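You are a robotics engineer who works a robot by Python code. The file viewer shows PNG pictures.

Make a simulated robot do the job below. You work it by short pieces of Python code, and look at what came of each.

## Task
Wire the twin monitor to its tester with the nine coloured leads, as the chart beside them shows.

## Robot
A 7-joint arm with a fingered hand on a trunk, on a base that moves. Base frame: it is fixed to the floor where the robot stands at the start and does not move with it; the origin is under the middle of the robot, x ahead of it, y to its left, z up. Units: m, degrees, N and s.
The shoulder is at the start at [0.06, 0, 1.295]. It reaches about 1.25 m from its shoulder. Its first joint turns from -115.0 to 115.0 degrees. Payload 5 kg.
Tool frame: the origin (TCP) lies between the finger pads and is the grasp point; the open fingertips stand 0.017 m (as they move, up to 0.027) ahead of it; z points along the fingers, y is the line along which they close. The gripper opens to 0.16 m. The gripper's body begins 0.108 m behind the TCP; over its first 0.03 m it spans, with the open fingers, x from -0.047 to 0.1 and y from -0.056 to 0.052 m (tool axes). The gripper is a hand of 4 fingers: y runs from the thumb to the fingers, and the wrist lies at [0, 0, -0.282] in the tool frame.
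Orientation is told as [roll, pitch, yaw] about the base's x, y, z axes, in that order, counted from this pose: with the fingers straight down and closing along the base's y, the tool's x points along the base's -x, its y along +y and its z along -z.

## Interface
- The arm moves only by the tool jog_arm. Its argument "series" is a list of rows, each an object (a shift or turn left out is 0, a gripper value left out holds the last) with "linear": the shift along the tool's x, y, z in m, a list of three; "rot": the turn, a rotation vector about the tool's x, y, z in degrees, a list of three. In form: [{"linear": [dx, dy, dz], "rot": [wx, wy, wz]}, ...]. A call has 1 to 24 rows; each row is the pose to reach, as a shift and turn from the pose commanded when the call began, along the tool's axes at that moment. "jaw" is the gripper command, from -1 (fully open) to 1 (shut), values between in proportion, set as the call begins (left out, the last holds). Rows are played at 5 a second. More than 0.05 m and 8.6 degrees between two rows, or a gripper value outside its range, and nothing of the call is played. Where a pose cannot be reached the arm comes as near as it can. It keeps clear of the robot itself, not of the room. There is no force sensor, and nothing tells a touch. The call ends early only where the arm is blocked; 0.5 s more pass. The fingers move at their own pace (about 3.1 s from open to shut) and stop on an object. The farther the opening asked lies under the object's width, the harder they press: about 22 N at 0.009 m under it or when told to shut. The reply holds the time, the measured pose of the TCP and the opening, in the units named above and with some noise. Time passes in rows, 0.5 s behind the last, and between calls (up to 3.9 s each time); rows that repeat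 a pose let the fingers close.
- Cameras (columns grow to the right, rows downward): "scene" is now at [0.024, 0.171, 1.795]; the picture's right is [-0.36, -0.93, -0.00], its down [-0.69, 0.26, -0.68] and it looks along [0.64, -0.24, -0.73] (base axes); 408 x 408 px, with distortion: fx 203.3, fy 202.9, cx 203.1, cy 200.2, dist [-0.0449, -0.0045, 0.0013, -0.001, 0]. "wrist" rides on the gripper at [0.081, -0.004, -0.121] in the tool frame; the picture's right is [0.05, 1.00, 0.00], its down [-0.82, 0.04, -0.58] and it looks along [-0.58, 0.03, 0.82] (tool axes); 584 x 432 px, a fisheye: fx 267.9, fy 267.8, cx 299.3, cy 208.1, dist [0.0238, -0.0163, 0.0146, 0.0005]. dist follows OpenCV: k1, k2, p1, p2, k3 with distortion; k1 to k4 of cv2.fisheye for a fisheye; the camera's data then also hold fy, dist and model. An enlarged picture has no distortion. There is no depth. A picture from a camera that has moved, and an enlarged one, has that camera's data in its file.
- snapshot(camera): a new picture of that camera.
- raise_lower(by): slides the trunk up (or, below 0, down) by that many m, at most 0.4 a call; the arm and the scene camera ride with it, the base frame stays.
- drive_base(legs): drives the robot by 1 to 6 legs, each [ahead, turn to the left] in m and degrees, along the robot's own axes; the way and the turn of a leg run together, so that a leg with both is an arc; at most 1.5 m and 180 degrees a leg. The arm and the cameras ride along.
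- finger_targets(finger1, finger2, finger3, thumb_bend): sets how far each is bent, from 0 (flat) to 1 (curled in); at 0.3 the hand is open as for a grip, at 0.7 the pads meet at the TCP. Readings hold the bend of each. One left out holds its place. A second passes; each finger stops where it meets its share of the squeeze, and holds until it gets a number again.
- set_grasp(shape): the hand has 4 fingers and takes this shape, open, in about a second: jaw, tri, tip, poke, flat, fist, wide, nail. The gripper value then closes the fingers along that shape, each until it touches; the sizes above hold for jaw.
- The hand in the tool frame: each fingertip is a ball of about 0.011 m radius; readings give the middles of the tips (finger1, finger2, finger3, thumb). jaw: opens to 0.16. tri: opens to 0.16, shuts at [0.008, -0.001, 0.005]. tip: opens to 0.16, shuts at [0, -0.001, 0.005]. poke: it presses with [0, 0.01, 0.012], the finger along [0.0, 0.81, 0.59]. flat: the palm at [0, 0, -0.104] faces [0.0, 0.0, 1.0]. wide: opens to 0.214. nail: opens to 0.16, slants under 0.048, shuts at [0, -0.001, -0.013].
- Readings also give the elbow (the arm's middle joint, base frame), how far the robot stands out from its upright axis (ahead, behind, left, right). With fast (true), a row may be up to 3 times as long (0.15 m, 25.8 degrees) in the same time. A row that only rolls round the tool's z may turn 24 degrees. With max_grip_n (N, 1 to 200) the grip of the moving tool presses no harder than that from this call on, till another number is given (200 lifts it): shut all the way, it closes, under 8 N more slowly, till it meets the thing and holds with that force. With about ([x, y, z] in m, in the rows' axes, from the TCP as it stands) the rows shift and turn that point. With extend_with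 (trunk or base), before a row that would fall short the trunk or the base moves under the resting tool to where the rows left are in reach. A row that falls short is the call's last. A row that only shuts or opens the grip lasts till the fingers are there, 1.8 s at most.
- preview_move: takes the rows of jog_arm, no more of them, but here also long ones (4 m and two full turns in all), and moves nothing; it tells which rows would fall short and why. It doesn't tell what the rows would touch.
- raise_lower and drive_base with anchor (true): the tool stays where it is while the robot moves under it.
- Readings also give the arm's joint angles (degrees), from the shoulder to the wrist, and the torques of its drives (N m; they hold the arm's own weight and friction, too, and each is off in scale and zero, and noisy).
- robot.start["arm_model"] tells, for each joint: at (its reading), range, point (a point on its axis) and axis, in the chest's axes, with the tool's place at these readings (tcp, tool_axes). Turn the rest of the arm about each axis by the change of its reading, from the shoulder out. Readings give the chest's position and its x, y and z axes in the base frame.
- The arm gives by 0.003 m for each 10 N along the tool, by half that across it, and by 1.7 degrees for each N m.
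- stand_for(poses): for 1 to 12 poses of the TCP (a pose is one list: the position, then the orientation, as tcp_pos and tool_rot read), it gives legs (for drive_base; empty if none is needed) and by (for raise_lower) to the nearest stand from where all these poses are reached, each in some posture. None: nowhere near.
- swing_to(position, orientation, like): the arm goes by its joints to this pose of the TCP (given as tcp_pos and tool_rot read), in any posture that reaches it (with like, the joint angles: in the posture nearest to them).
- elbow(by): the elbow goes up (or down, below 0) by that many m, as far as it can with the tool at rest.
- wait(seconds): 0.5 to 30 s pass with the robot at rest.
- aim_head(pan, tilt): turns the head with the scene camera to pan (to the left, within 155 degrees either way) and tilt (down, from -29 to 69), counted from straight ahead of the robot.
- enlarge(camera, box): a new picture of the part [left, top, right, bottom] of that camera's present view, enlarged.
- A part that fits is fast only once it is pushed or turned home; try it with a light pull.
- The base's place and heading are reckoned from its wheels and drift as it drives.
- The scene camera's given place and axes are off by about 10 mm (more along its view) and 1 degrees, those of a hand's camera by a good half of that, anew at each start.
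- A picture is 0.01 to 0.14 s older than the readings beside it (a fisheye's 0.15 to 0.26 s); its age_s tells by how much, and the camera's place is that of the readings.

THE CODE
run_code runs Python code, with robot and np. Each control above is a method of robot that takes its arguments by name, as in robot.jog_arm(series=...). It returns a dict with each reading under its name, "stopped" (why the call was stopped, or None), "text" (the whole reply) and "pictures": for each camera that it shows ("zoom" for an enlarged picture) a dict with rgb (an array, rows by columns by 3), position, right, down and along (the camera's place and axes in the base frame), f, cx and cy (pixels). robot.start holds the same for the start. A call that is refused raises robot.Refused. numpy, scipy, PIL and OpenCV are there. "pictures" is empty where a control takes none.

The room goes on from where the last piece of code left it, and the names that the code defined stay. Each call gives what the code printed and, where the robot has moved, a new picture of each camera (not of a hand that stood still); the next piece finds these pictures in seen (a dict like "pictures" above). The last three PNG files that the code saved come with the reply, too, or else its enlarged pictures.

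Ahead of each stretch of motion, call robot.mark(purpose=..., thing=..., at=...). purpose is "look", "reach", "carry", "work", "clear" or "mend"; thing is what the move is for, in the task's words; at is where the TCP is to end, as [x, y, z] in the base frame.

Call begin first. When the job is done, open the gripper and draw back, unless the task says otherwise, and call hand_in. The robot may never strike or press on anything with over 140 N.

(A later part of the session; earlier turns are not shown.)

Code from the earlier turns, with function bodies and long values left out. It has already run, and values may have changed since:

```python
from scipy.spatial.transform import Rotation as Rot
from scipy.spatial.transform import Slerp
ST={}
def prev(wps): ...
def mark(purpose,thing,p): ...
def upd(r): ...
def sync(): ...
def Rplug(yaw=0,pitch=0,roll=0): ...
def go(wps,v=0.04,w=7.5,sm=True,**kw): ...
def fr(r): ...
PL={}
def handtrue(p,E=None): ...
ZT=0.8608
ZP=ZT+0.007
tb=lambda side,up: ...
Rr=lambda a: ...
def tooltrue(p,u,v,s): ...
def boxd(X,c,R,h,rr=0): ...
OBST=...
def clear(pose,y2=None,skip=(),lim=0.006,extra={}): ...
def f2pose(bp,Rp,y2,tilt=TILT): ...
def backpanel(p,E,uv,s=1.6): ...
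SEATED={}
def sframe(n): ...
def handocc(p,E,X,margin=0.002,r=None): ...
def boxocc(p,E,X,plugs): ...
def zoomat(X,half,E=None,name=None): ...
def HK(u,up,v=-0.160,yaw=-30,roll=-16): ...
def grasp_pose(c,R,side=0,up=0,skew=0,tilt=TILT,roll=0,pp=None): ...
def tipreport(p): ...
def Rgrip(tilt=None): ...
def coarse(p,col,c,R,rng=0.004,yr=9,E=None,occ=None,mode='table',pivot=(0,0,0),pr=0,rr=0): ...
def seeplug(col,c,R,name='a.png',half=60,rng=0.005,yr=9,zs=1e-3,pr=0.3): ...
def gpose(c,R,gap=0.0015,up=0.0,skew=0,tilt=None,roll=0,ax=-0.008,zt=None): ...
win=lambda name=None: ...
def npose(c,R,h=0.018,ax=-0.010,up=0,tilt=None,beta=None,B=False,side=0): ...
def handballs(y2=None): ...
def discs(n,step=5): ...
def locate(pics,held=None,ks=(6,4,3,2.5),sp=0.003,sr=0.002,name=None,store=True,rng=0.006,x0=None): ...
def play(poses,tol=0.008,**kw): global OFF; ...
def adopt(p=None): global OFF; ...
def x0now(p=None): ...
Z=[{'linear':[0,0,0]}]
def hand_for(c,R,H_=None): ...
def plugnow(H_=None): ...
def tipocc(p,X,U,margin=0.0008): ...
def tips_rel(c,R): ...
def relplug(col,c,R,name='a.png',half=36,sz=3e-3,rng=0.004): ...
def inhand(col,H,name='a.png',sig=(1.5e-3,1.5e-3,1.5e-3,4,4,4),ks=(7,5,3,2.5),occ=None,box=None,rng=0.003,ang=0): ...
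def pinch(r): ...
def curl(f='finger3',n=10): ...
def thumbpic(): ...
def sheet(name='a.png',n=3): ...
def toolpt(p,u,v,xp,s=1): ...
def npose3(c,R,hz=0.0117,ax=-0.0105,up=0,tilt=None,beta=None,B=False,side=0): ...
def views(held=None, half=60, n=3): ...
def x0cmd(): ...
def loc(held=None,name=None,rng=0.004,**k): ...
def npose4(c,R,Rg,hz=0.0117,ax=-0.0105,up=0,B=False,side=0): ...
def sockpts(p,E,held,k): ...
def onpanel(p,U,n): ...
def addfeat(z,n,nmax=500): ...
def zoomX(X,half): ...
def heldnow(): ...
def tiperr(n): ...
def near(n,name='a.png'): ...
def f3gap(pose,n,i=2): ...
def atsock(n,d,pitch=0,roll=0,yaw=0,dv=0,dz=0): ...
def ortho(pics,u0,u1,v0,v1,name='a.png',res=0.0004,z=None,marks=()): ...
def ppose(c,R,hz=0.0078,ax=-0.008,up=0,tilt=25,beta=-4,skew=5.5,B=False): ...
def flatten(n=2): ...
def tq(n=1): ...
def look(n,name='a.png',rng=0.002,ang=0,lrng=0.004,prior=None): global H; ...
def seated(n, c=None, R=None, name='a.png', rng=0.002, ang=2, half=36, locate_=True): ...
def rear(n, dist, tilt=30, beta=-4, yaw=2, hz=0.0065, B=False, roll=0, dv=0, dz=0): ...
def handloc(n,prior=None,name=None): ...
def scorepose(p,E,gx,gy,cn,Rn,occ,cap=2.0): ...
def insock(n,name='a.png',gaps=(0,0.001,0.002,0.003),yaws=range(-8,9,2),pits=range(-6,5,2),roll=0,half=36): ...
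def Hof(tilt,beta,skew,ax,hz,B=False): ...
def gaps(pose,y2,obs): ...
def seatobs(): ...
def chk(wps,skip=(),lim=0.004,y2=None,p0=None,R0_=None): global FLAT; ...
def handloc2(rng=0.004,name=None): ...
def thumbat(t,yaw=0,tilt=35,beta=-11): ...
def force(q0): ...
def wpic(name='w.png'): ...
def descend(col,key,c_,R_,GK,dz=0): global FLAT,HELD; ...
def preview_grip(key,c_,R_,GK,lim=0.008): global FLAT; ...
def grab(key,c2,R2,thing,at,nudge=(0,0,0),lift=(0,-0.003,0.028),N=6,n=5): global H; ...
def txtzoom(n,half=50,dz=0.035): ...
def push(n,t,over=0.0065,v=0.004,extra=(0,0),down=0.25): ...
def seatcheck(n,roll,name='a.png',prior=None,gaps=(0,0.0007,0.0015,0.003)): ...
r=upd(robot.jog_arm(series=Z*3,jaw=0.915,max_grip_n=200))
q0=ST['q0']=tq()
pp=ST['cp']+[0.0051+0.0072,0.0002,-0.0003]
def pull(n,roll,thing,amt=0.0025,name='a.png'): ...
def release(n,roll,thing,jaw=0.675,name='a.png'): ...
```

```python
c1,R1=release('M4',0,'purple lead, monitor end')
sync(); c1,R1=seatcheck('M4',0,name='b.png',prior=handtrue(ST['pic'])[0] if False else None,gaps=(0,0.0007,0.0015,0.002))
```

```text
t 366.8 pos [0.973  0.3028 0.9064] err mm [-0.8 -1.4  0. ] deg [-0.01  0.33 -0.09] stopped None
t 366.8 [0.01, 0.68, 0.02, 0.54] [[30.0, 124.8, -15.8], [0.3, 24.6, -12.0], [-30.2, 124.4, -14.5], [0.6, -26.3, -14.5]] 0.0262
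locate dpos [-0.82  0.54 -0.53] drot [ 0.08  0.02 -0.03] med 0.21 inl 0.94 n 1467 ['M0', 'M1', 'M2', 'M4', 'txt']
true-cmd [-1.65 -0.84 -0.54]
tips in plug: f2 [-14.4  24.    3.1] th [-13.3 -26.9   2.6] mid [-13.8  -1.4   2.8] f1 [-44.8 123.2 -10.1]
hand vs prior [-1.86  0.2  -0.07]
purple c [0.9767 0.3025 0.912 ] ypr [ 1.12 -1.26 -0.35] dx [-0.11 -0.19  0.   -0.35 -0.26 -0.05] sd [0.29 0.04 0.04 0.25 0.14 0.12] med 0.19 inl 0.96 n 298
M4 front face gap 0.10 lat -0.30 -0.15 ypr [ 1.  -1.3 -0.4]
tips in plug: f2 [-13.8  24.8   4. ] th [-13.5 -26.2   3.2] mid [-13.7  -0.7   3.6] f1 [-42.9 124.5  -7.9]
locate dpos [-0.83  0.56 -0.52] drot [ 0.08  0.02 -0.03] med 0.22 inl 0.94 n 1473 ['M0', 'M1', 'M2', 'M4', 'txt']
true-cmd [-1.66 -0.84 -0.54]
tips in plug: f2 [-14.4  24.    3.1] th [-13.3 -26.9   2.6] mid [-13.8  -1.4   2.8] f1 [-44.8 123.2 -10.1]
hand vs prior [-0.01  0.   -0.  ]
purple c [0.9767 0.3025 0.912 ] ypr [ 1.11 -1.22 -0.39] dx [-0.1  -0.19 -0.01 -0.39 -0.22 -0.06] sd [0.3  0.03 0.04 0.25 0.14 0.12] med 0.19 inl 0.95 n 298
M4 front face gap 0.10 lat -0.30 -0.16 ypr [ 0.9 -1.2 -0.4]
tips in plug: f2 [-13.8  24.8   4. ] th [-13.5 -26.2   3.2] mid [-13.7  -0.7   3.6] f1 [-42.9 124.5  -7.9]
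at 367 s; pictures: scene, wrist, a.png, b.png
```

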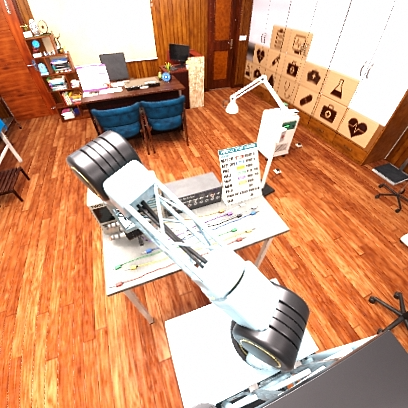

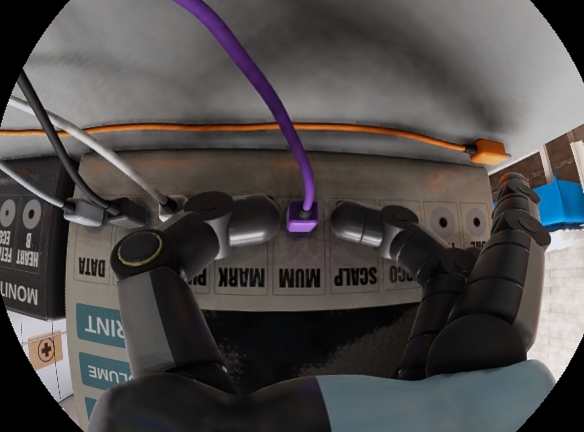

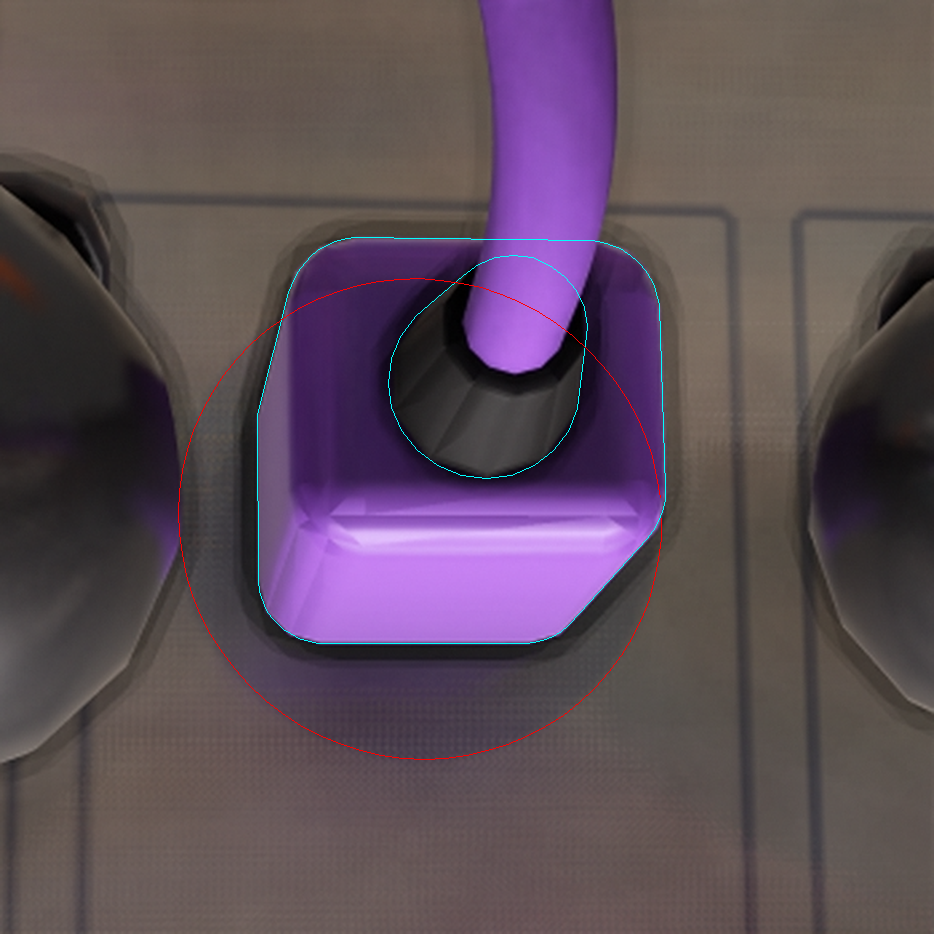

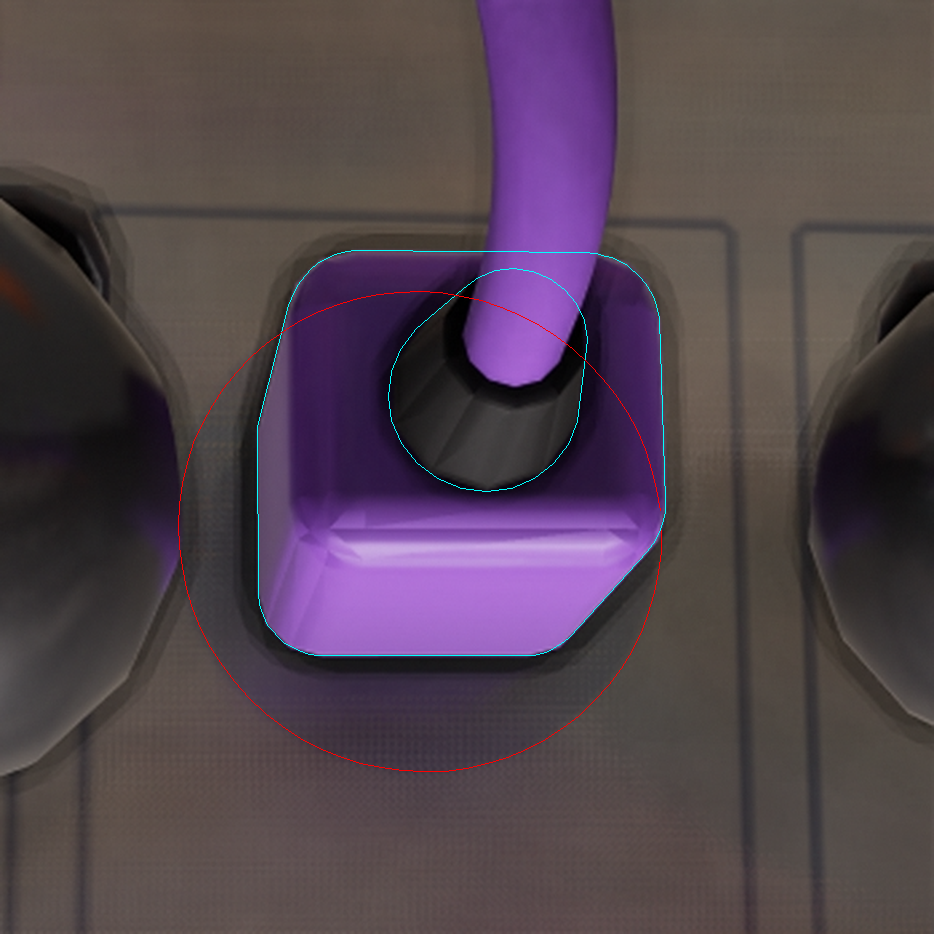

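```python
SEATED['M4']=(c1,R1); adopt()
co,Ro=seeplug('orange',*PL['orangeL'],half=35); PL['orangeL']=(np.array([co[0],co[1],ZP]),Ro)
FLAT=True
for tilt,beta,yaw,du in ((25,-6,0,0.022),(30,-6,0,0.022),(25,-9,0,0.022),(20,-6,0,0.022),(25,-6,-8,0.022)):
    g=thumbat([co[0]+du,co[1]-0.001,ZT+0.017],yaw=yaw,tilt=tilt,beta=beta)
    print(tilt,beta,yaw,clear(g,0.0235,lim=0.008,extra=seatobs()))
FLAT=None
print(OBST['monitor'])
```

```text
orange c [0.9538 0.4345 0.868 ] ypr [90.42  0.14 -0.06] dx [-0.18  0.54  0.19 -0.03  0.12 -0.42] sd [0.39 0.33 0.19 0.26 0.21 0.44] med 0.24 inl 0.91 n 249
25 -6 0 ['table-th.0 4.1', 'monitor-th.0 2.5', 'orangeL-th.0 1.8']
30 -6 0 ['table-th.0 4.1', 'monitor-th.0 2.5', 'orangeL-th.0 1.5']
25 -9 0 ['table-th.0 4.2', 'monitor-th.0 2.5', 'orangeL-th.0 1.8']
20 -6 0 ['table-th.0 4.1', 'monitor-palm 0.1', 'orangeL-th.0 2.0']
25 -6 -8 ['table-th.0 4.1', 'monitor-f2.0 1.7', 'orangeL-th.0 0.7']
(array([1.0612, 0.303 , 0.9858]), array([[1., 0., 0.],
       [0., 1., 0.],
       [0., 0., 1.]]), [0.07, 0.171, 0.125], 0)
at 367 s; pictures: a.png
```

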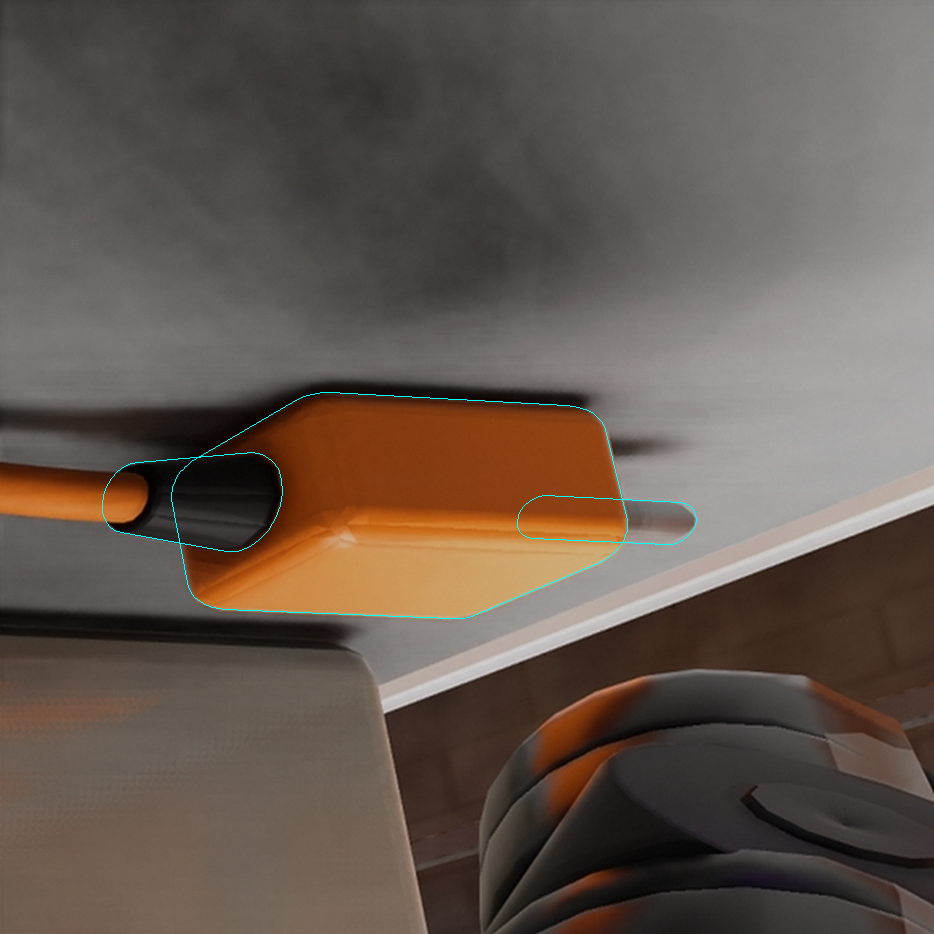

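```python
HK=dict(yaw=0,tilt=28,beta=-7)
hv=thumbat([co[0]+0.018,co[1]-0.004,ZT+0.036],**HK)
W=[(ST['cp']+[-0.010,0,0.022],ST['cR'],0.012),(np.array([0.955,0.37,0.935]),Slerp([0,1],Rot.from_matrix([ST['cR'],hv[1]]))(0.5).as_matrix()),(hv[0]+[-0.004,0,0.012],hv[1]),(hv[0],hv[1],0.012)]
chk(W,lim=0.008,y2=0.0235)
mark('reach','orange lead, monitor end (hook it clear of the monitor)',thumbat([co[0]+0.022,co[1]-0.004,ZT+0.017],**HK)[0])
go(W+[hv],v=0.04)
handloc2(); co,Ro=seeplug('orange',*PL['orangeL'],half=45); wpic()
hp,hR=handtrue(ST['pic']); print('thumb',hp+hR@np.array(ST['r']['fingertips'][3]))
```

```text
near: {'monitor-f3.0': (7.4, 0), 'M4-th.0': (6.1, 0), 'monitor-th.0': (6.5, 33)} of 34
t 369.6 pos [0.9777 0.4582 0.8862] err mm [ 0.8  0.2 -1.1] deg [-0.19 -0.27  0.33] stopped None
locate dpos [-2.7   0.38  0.35] drot [ 0.04 -0.11 -0.01] med 0.42 inl 0.90 n 1181 ['M0', 'M1', 'M3', 'M4', 'M5', 'M6', 'txt']
true-cmd [-0.9   0.11  0.09]
orange c [0.9542 0.4353 0.8678] ypr [90.85  0.03 -0.19] dx [-0.16  0.02  0.01 -0.13 -0.11  0.43] sd [0.02 0.12 0.1  0.29 0.23 0.3 ] med 0.18 inl 1.00 n 372
thumb [0.9702 0.4302 0.8971]
at 370 s; pictures: scene, wrist, a.png, w.png
```

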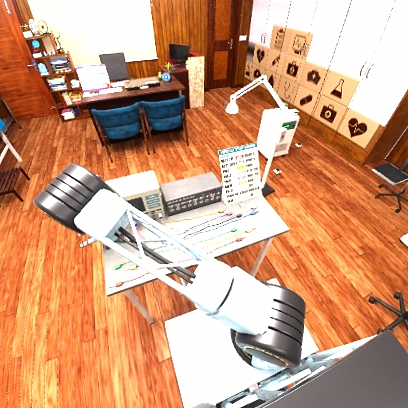

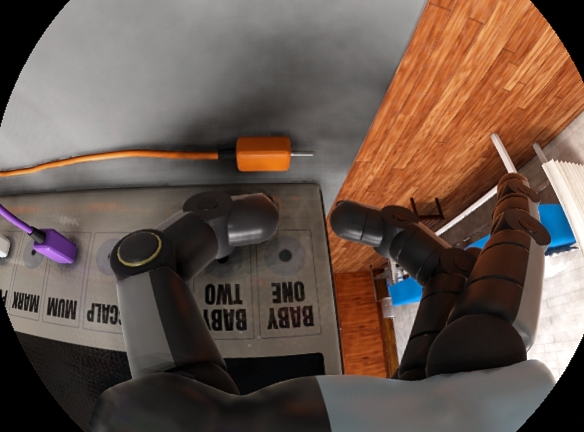

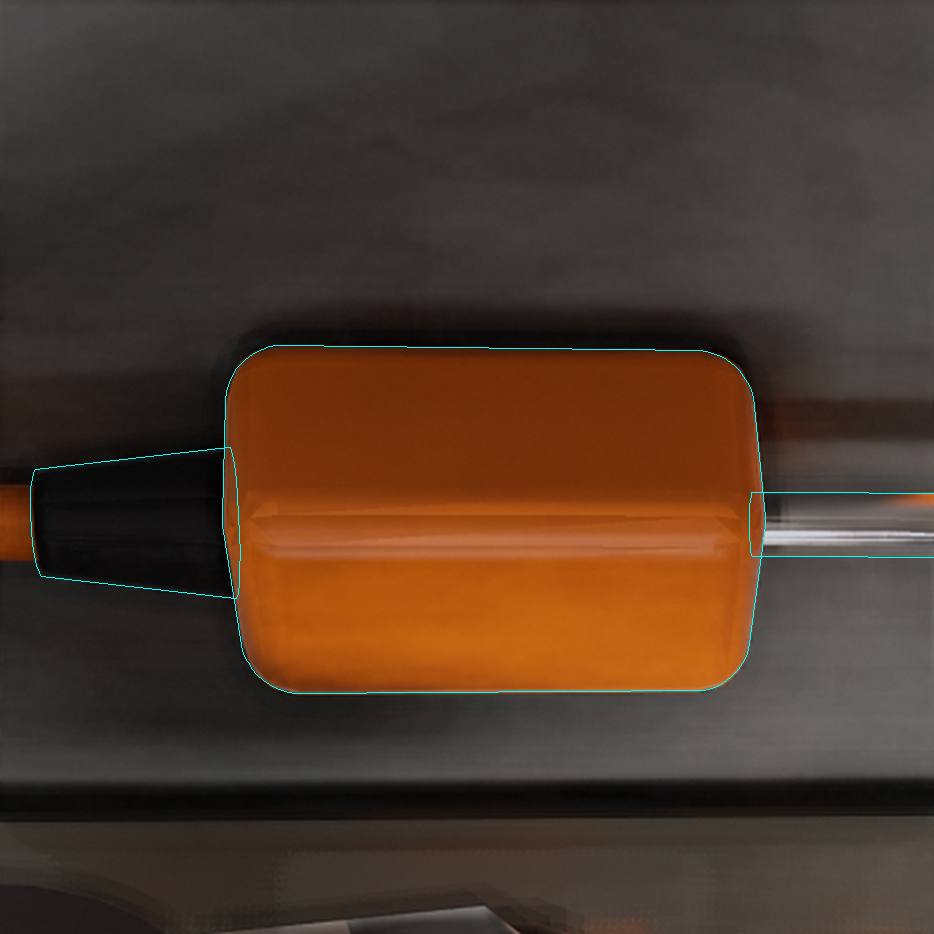

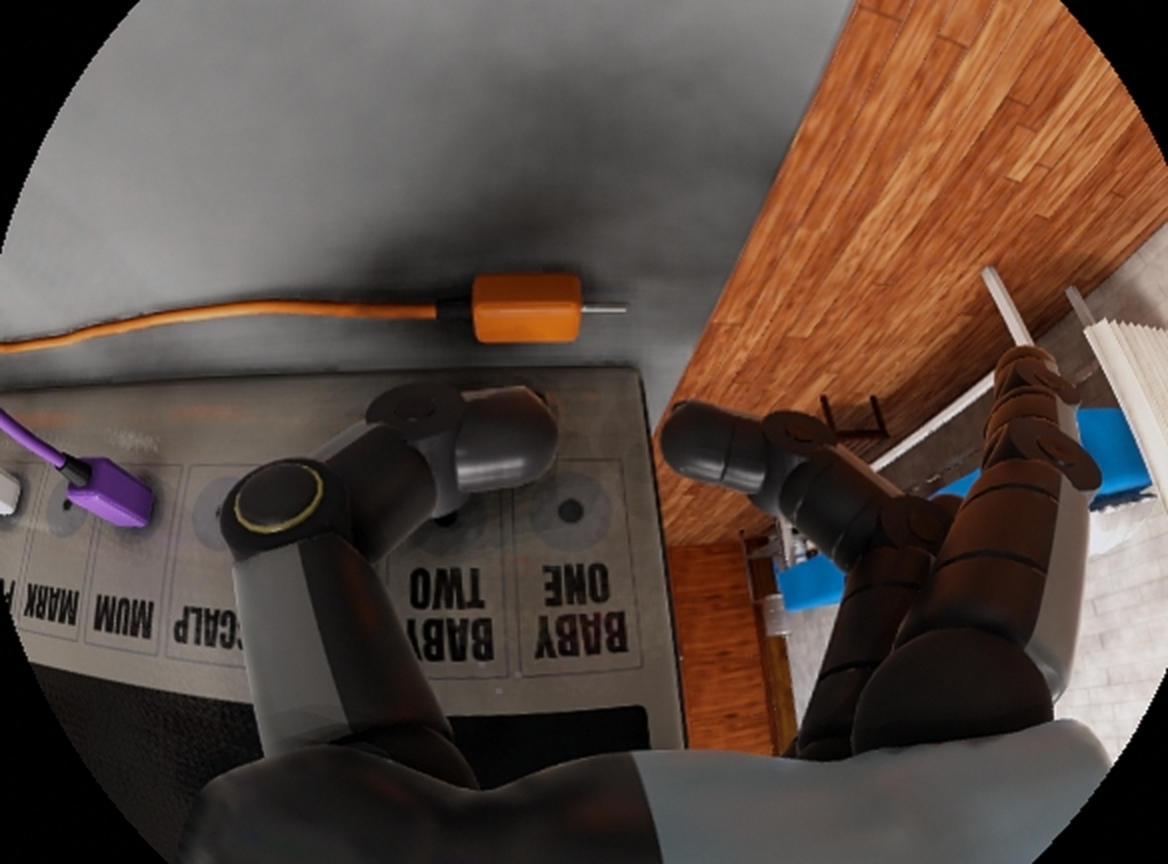

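```python
addfeat(txtzoom('M0',45,0.03),'M0'); addfeat(txtzoom('M1',40,0.03),'M1',nmax=350)
adopt()
vv=co[1]-0.004
a=thumbat([0.9765,vv,ZT+0.030],**HK); b=thumbat([0.9765,vv,ZT+0.0165],**HK); d1=thumbat([0.940,vv-0.002,ZT+0.0165],**HK)
go([(a[0],a[1],0.008),(b[0],b[1],0.007)],sm=False)
mark('work','orange lead, monitor end (hook it clear of the monitor)',thumbat([0.91,vv,ZT+0.0165],**HK)[0])
go([(d1[0],d1[1],0.01),d1],sm=False)
handloc2(); hp,hR=handtrue(ST['pic']); th=hp+hR@np.array(ST['r']['fingertips'][3]); print('thumb',th)
wpic()
```

```text
features 500
features 350
t 370.8 pos [0.9813 0.4586 0.8663] err mm [-0.3 -0.1 -1.5] deg [-0.08  0.21 -0.4 ] stopped None
t 372.0 pos [0.9457 0.4574 0.8672] err mm [ 0.7  0.6 -0.7] deg [-0.06  0.18 -0.24] stopped None
locate dpos [-0.59  1.62  0.79] drot [ 0.13 -0.05 -0.51] med 0.52 inl 0.78 n 1735 ['M0', 'M1', 'M4', 'M5', 'M6', 'M7', 'txt']
true-cmd [ 2.94  0.81 -0.34]
thumb [0.9426 0.4297 0.8771]
at 372 s; pictures: scene, wrist, w.png
```

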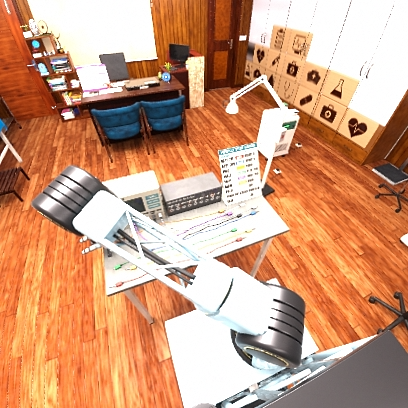

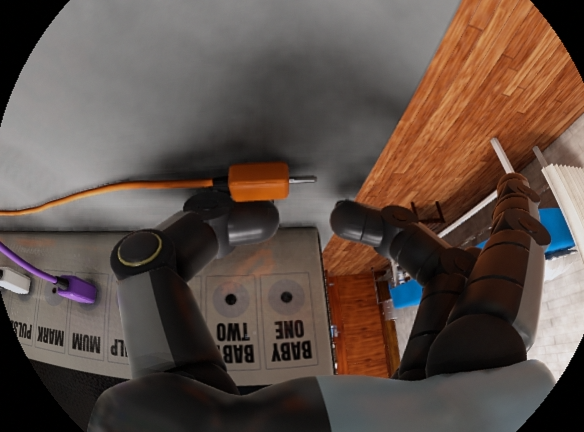

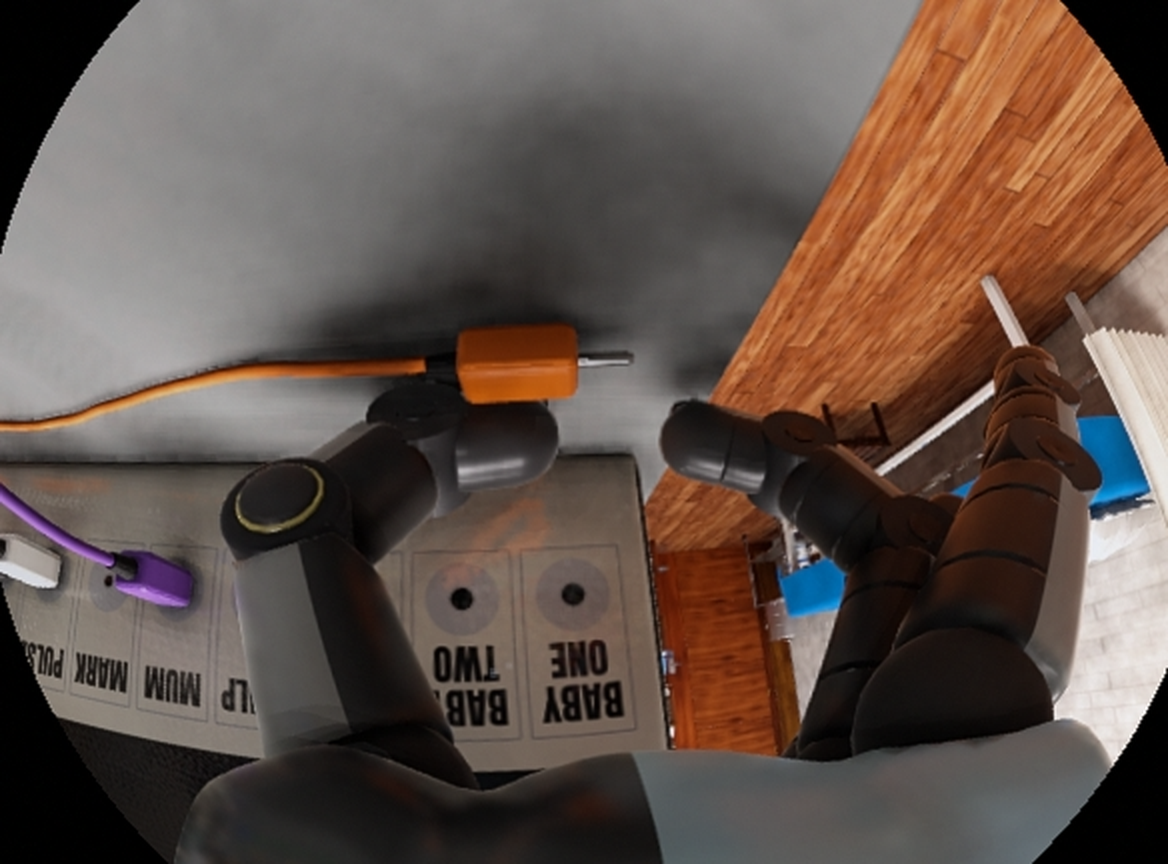

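```python
co,Ro=seeplug('orange',np.array([th[0]-0.021,0.433,ZP]),Rplug(93),half=45,name=None)
d2=(ST['cp']+[0.890-co[0],-0.002,0],ST['cR'])
go([(d2[0],d2[1],0.01),d2],sm=False)
handloc2(); hp,hR=handtrue(ST['pic']); th=hp+hR@np.array(ST['r']['fingertips'][3]); print('thumb',th)
co,Ro=seeplug('orange',np.array([th[0]-0.021,co[1]-0.002,ZP]),Ro,half=45); PL['orangeL']=(np.array([co[0],co[1],ZP]),Ro)
wpic()
for tilt,beta in ((30,-6),(32,-7),(34,-8)):
    GK=dict(hz=0.009,ax=-0.0115,tilt=tilt,beta=beta,skew=0); preview_grip('orangeL',*PL['orangeL'],GK,lim=0.015)
```

```text
orange c [0.9221 0.4329 0.8678] ypr [92.94 -0.04 -0.25] dx [-0.04  0.23  0.01 -0.25 -0.04 -0.06] sd [0.02 0.12 0.08 0.26 0.19 0.29] med 0.36 inl 0.96 n 409
Traceback (most recent call last):
  File "code207", line 2, in <module>
    co,Ro=seeplug('orange',np.array([th[0]-0.021,0.433,ZP]),Rplug(93),half=45,name=None)
          ~~~~~~~^^^^^^^^^^^^^^^^^^^^^^^^^^^^^^^^^^^^^^^^^^^^^^^^^^^^^^^^^^^^^^^^^^^^^^^
  File "code70", line 24, in seeplug
    draw(z,name,E=Eof(z),lines=pluglines(z,col,c,R,E=Eof(z))); ST['z']=z
    ~~~~^^^^^^^^^^^^^^^^^^^^^^^^^^^^^^^^^^^^^^^^^^^^^^^^^^^^^
  File "code25", line 10, in draw
    im.save(name)
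    ~~~~~~~^^^^^^
ValueError: unknown file extension:
at 372 s; pictures: 1081_zoom.png
```

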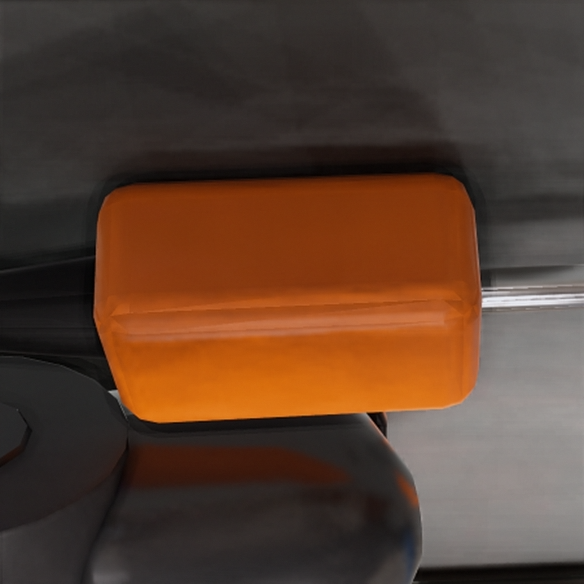

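```python
co,Ro=np.array([0.9221,0.4329,ZP]),Rplug(92.9)
d2=(ST['cp']+[0.890-co[0],-0.004,0],ST['cR'])
go([(d2[0],d2[1],0.01),d2],sm=False)
handloc2(); hp,hR=handtrue(ST['pic']); th=hp+hR@np.array(ST['r']['fingertips'][3]); print('thumb',th)
co,Ro=seeplug('orange',np.array([th[0]-0.021,co[1]-0.003,ZP]),Ro,half=45); PL['orangeL']=(np.array([co[0],co[1],ZP]),Ro)
wpic()
for tilt,beta in ((30,-6),(32,-7),(34,-8)):
    GK=dict(hz=0.009,ax=-0.0115,tilt=tilt,beta=beta,skew=0); preview_grip('orangeL',*PL['orangeL'],GK,lim=0.015)
```

```text
t 373.2 pos [0.9121 0.4539 0.8693] err mm [-0.8  1.1  1.5] deg [ 0.07  0.22 -0.23] stopped None
locate dpos [-1.2   0.37  0.61] drot [ 0.03 -0.06  0.06] med 0.30 inl 0.93 n 1026 ['M0', 'M1', 'M2', 'M5', 'M6', 'M7', 'txt']
true-cmd [0.62 1.24 1.61]
thumb [0.9085 0.4261 0.8791]
orange c [0.8866 0.4271 0.8682] ypr [102.56  -0.05  -0.1 ] dx [-0.02  0.34  0.37 -0.1  -0.05  0.66] sd [0.03 0.1  0.07 0.25 0.21 0.31] med 0.18 inl 0.92 n 433
['table-th.0 2.3', 'monitor-wrist -3.2', 'M4-cam 6.6', 'M4tail-cam -2.1']
['table-th.0 2.0', 'monitor-wrist -9.4', 'M4-cam 4.5', 'M4tail-cam -4.0']
['table-th.0 1.7', 'monitor-wrist -15.6', 'M4-cam 2.8', 'M4tail-cam -3.6']
at 373 s; pictures: scene, wrist, a.png, w.png
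```

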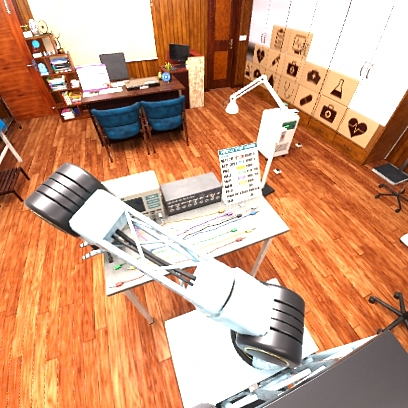

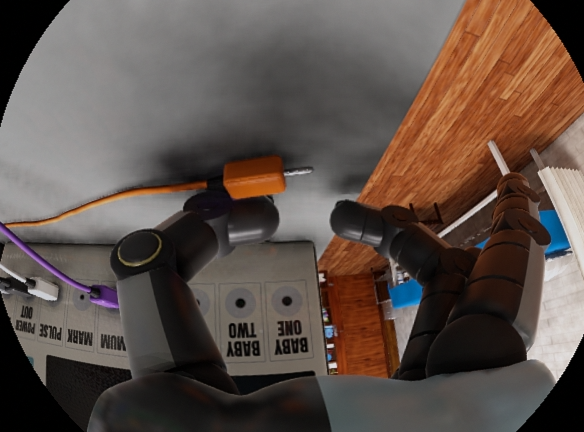

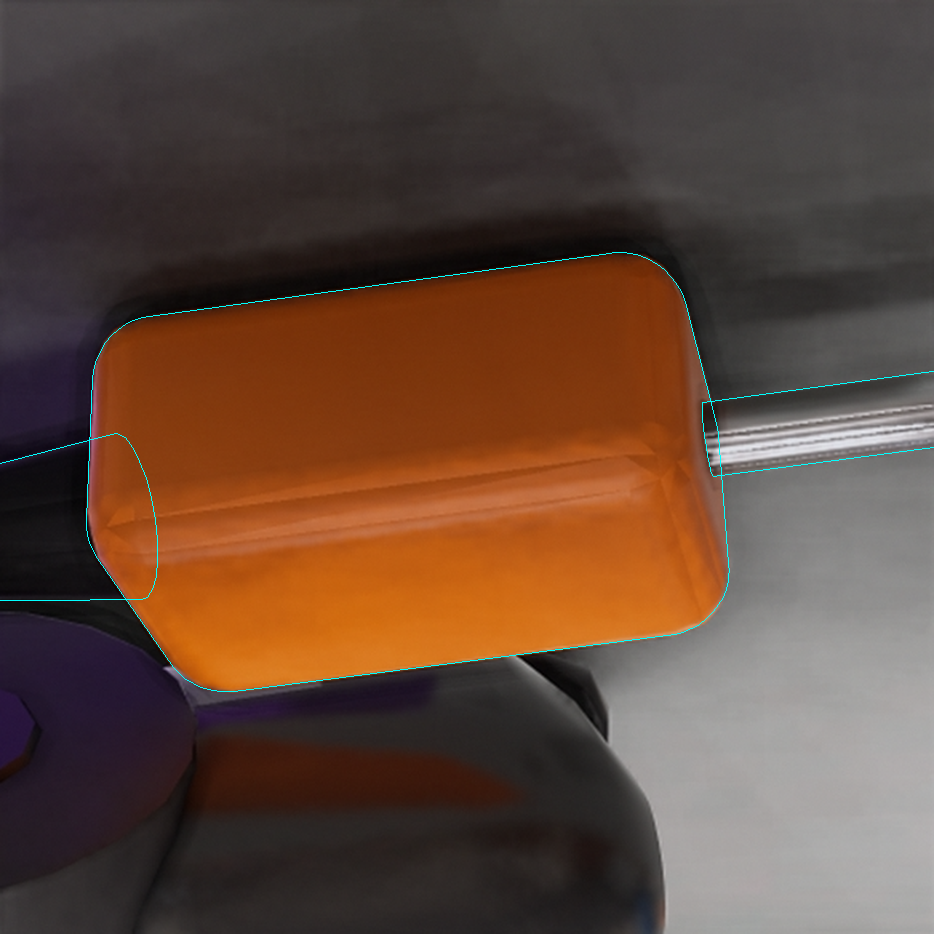

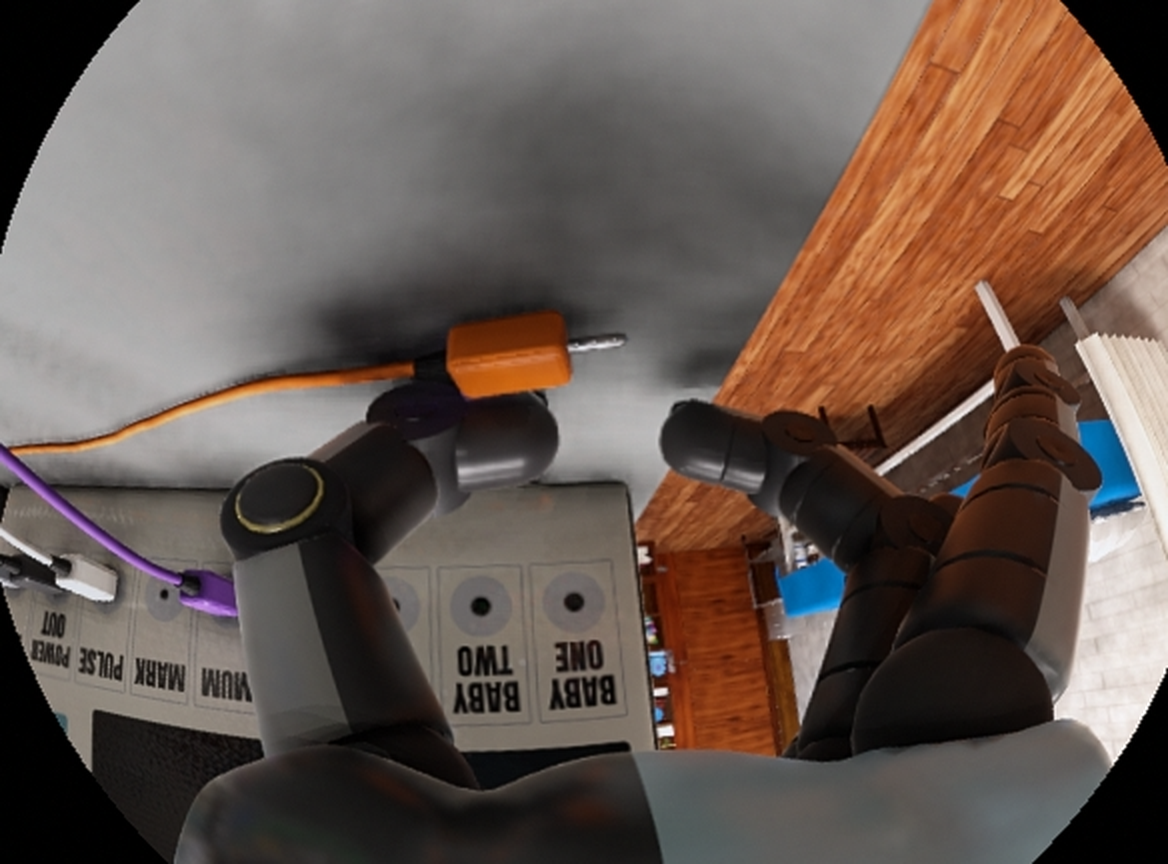

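```python
p0=ST['cp'].copy()
go([(p0+[0.0005,-0.0115,-0.001],ST['cR'],0.007),(p0+[-0.0058,-0.012,-0.001],ST['cR'],0.004),(p0+[-0.0058,-0.012,-0.001],ST['cR'])],sm=False)
handloc2(); hp,hR=handtrue(ST['pic']); th=hp+hR@np.array(ST['r']['fingertips'][3]); print('thumb',th)
co,Ro=seeplug('orange',np.array([0.883,0.426,ZP]),Rplug(94),half=45); PL['orangeL']=(np.array([co[0],co[1],ZP]),Ro)
for tilt,beta in ((30,-6),(32,-7),(34,-8)):
    GK=dict(hz=0.009,ax=-0.0115,tilt=tilt,beta=beta,skew=0); preview_grip('orangeL',*PL['orangeL'],GK,lim=0.015)
```

```text
t 374.6 pos [0.9066 0.4417 0.8678] err mm [-0.5  0.9  0.9] deg [-0.04  0.18 -0.24] stopped None
locate dpos [-0.84 -0.2  -0.38] drot [ 0.09 -0.03  0.02] med 0.35 inl 0.94 n 890 ['M0', 'M1', 'M2', 'M5', 'M6', 'M7', 'txt']
true-cmd [1.27 0.46 0.03]
thumb [0.9033 0.4133 0.8765]
orange c [0.8807 0.4257 0.8678] ypr [103.14   0.19  -0.15] dx [ 0.11  0.23  0.01 -0.15  0.19  0.14] sd [0.03 0.1  0.07 0.26 0.2  0.29] med 0.26 inl 0.94 n 415
['table-th.0 2.4', 'monitor-wrist 1.8', 'M4-cam 11.3', 'M4tail-cam -1.2']
['table-th.0 2.1', 'monitor-wrist -4.6', 'M4-cam 9.1', 'M4tail-cam -3.3']
['table-th.0 1.7', 'monitor-wrist -10.8', 'M4-cam 7.4', 'M4tail-cam -3.2']
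at 375 s; pictures: scene, wrist, a.png
```

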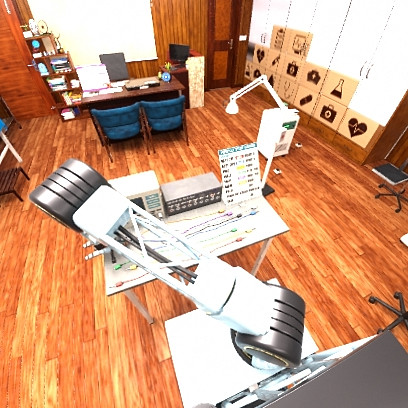

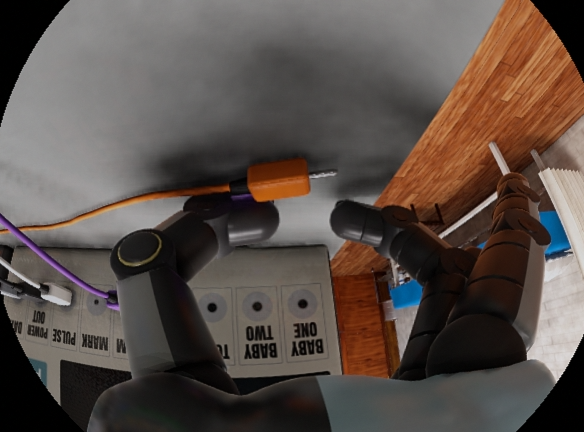

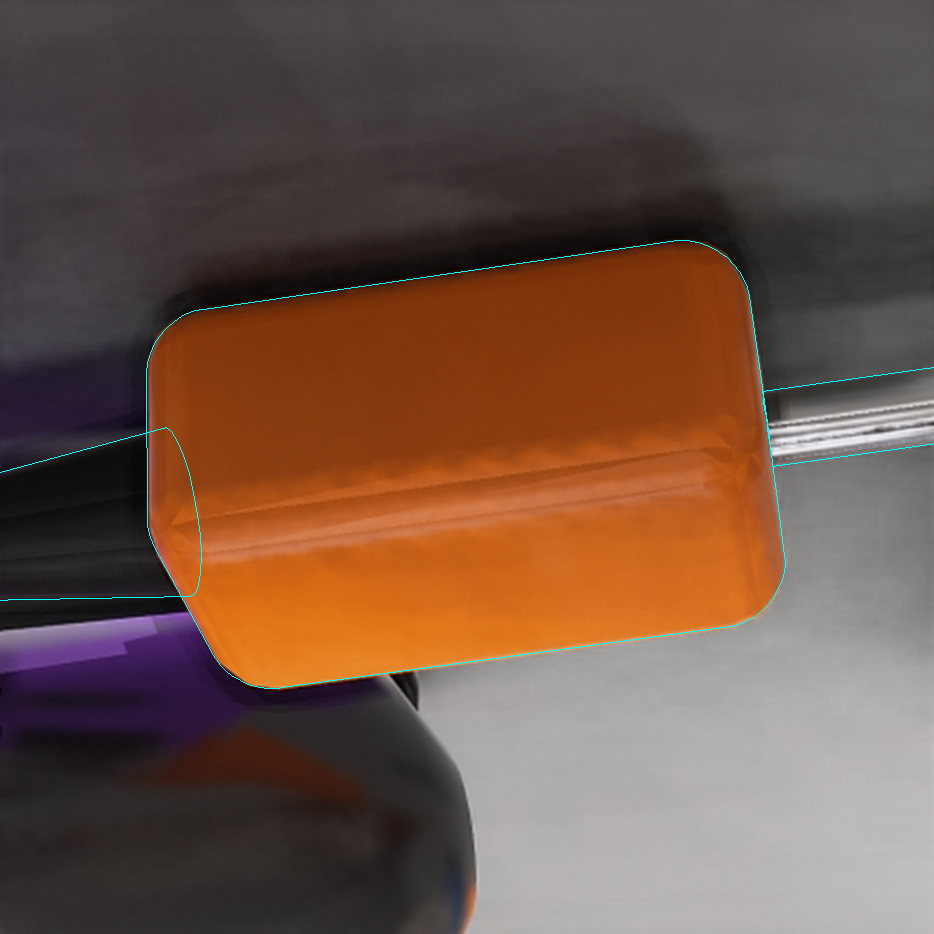

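```python
p0=ST['cp'].copy()
go([(p0+[-0.003,-0.010,-0.0012],ST['cR'],0.007),(p0+[-0.017,-0.012,-0.0015],ST['cR'],0.007),(p0+[-0.017,-0.012,-0.0015],ST['cR'])],sm=False)
handloc2(); hp,hR=handtrue(ST['pic']); th=hp+hR@np.array(ST['r']['fingertips'][3]); print('thumb',th)
co,Ro=seeplug('orange',np.array([0.872,0.423,ZP]),Rplug(97),half=50); PL['orangeL']=(np.array([co[0],co[1],ZP]),Ro)
for tilt,beta in ((32,-7),(34,-8),(37,-8)):
    GK=dict(hz=0.009,ax=-0.0115,tilt=tilt,beta=beta,skew=0); preview_grip('orangeL',*PL['orangeL'],GK,lim=0.015)
wpic()
```

```text
t 376.0 pos [0.8885 0.4291 0.8664] err mm [-1.6  0.4  1.1] deg [-0.    0.22 -0.26] stopped None
locate dpos [ 0.28  0.92 -0.24] drot [ 0.11 -0.02  0.07] med 0.35 inl 0.97 n 771 ['M0', 'M1', 'M2', 'txt']
true-cmd [1.19 1.15 0.29]
thumb [0.8862 0.402  0.8752]
orange c [0.8661 0.4217 0.8677] ypr [102.57  -0.21  -0.09] dx [-0.5   0.1  -0.05 -0.09 -0.21 -0.43] sd [0.02 0.12 0.08 0.26 0.19 0.3 ] med 0.21 inl 0.92 n 400
['table-th.0 2.0', 'monitor-wrist 10.8', 'yellowL-f1.0 3.4', 'M4tail-cam 1.0']
['table-th.0 1.6', 'monitor-wrist 4.6', 'yellowL-f1.0 4.1', 'M4tail-cam 1.5']
['table-th.0 1.7', 'monitor-wrist 2.2', 'yellowL-f1.0 3.8', 'M4tail-cam 5.1']
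at 376 s; pictures: scene, wrist, a.png, w.png
```

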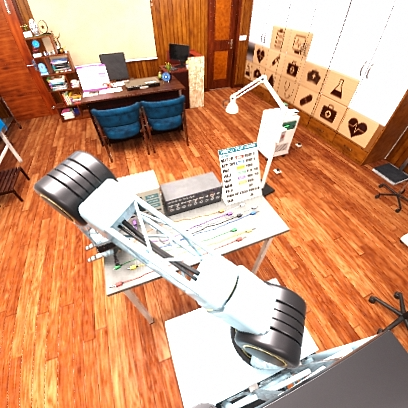

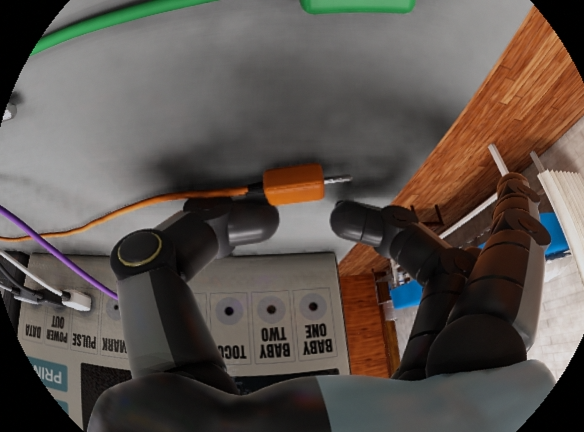

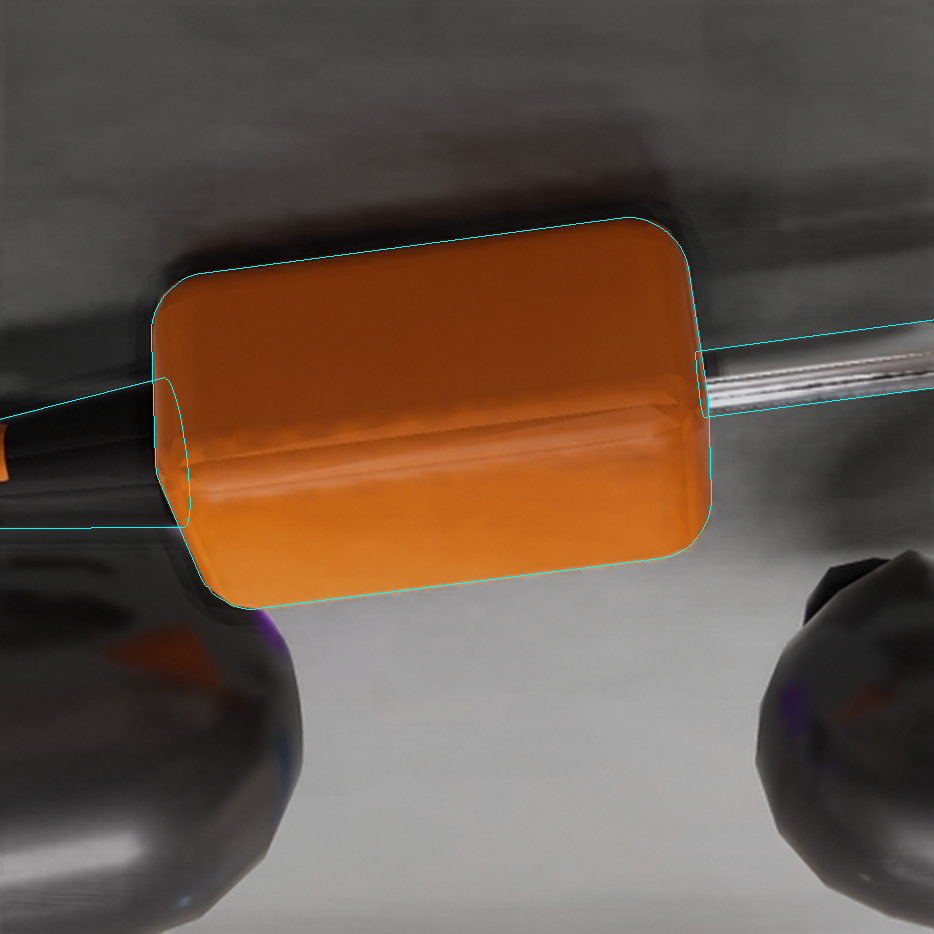

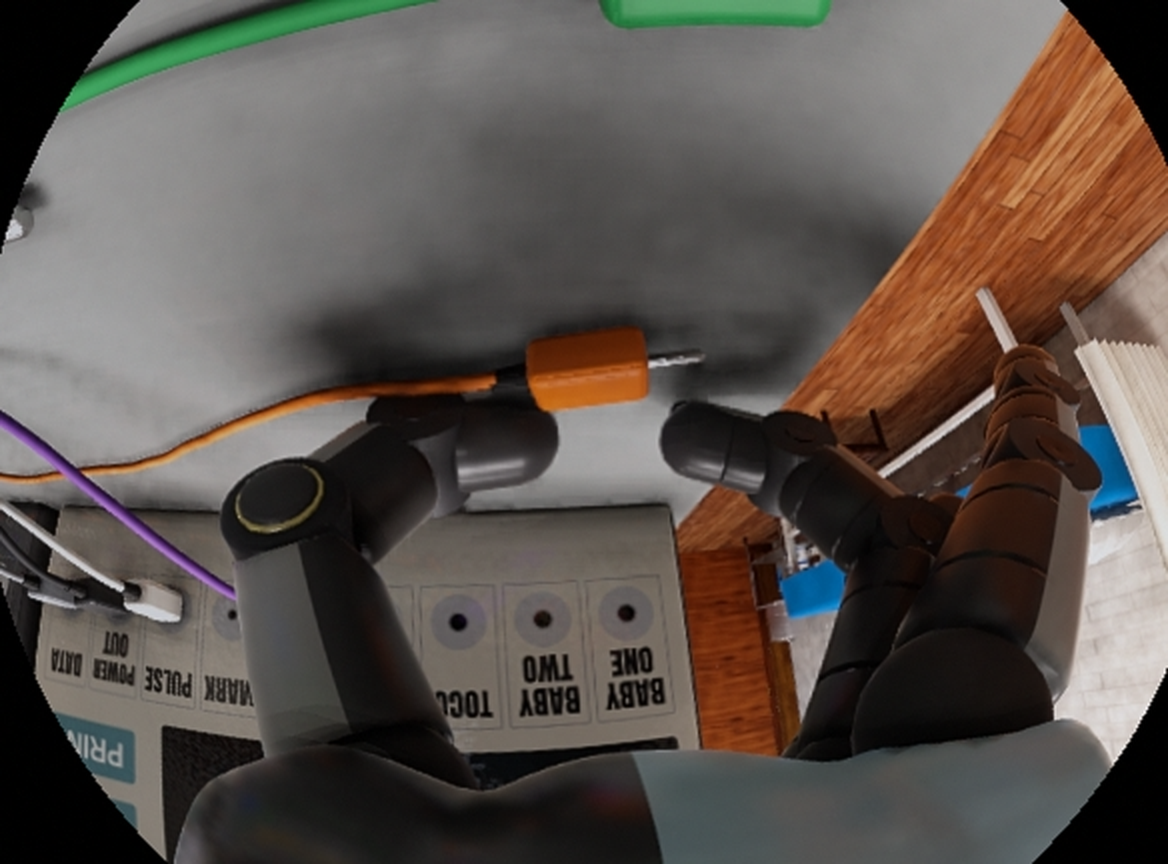

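```python
adopt()
GK=dict(hz=0.0085,ax=-0.011,tilt=31,beta=-7,skew=-3)
preview_grip('orangeL',*PL['orangeL'],GK,lim=0.025)
gb=ppose(*PL['orangeL'],up=0.028,**GK)
sl=Slerp([0,1],Rot.from_matrix([ST['cR'],gb[1]]))
W=[(ST['cp']+[0.003,0,0.022],ST['cR'],0.012),(gb[0]+[0,0,0.02],sl(0.6).as_matrix()),(gb[0]+[0,0,0.012],gb[1]),gb]
chk(W,lim=0.008,y2=0.0235); print(prev(W)[:60])
mark('reach','orange lead, monitor end',gb[0]-[0,0,0.028])
go(W+[gb],v=0.04)
handloc2(); co,Ro=seeplug('orange',*PL['orangeL']); wpic()
```

```text
['table-th.0 1.4', 'monitor-wrist 18.6', 'yellowL-f1.0 0.5', 'M4tail-cam 3.7']
near: {'orangeL-th.0': (6.4, 0)} of 38
every row is in reach
fingertips at the last pose, as now be
t 380.0 pos [0.8671 0.4158 0.8945] err mm [ 2.1 -1.   0.8] deg [ 0.21  0.29 -0.15] stopped None
locate dpos [-0.52  1.72 -0.  ] drot [0.05 0.03 0.1 ] med 0.32 inl 0.87 n 756 ['M0', 'M1', 'M2', 'M3', 'txt']
true-cmd [ 1.06 -0.51  1.08]
orange c [0.8648 0.4217 0.8675] ypr [103.68  -0.36  -0.03] dx [ 0.2   0.16 -0.35  0.07 -0.15  1.11] sd [0.41 0.06 0.25 0.27 0.27 0.22] med 0.23 inl 0.93 n 180
at 380 s; pictures: scene, wrist, a.png, w.png
```

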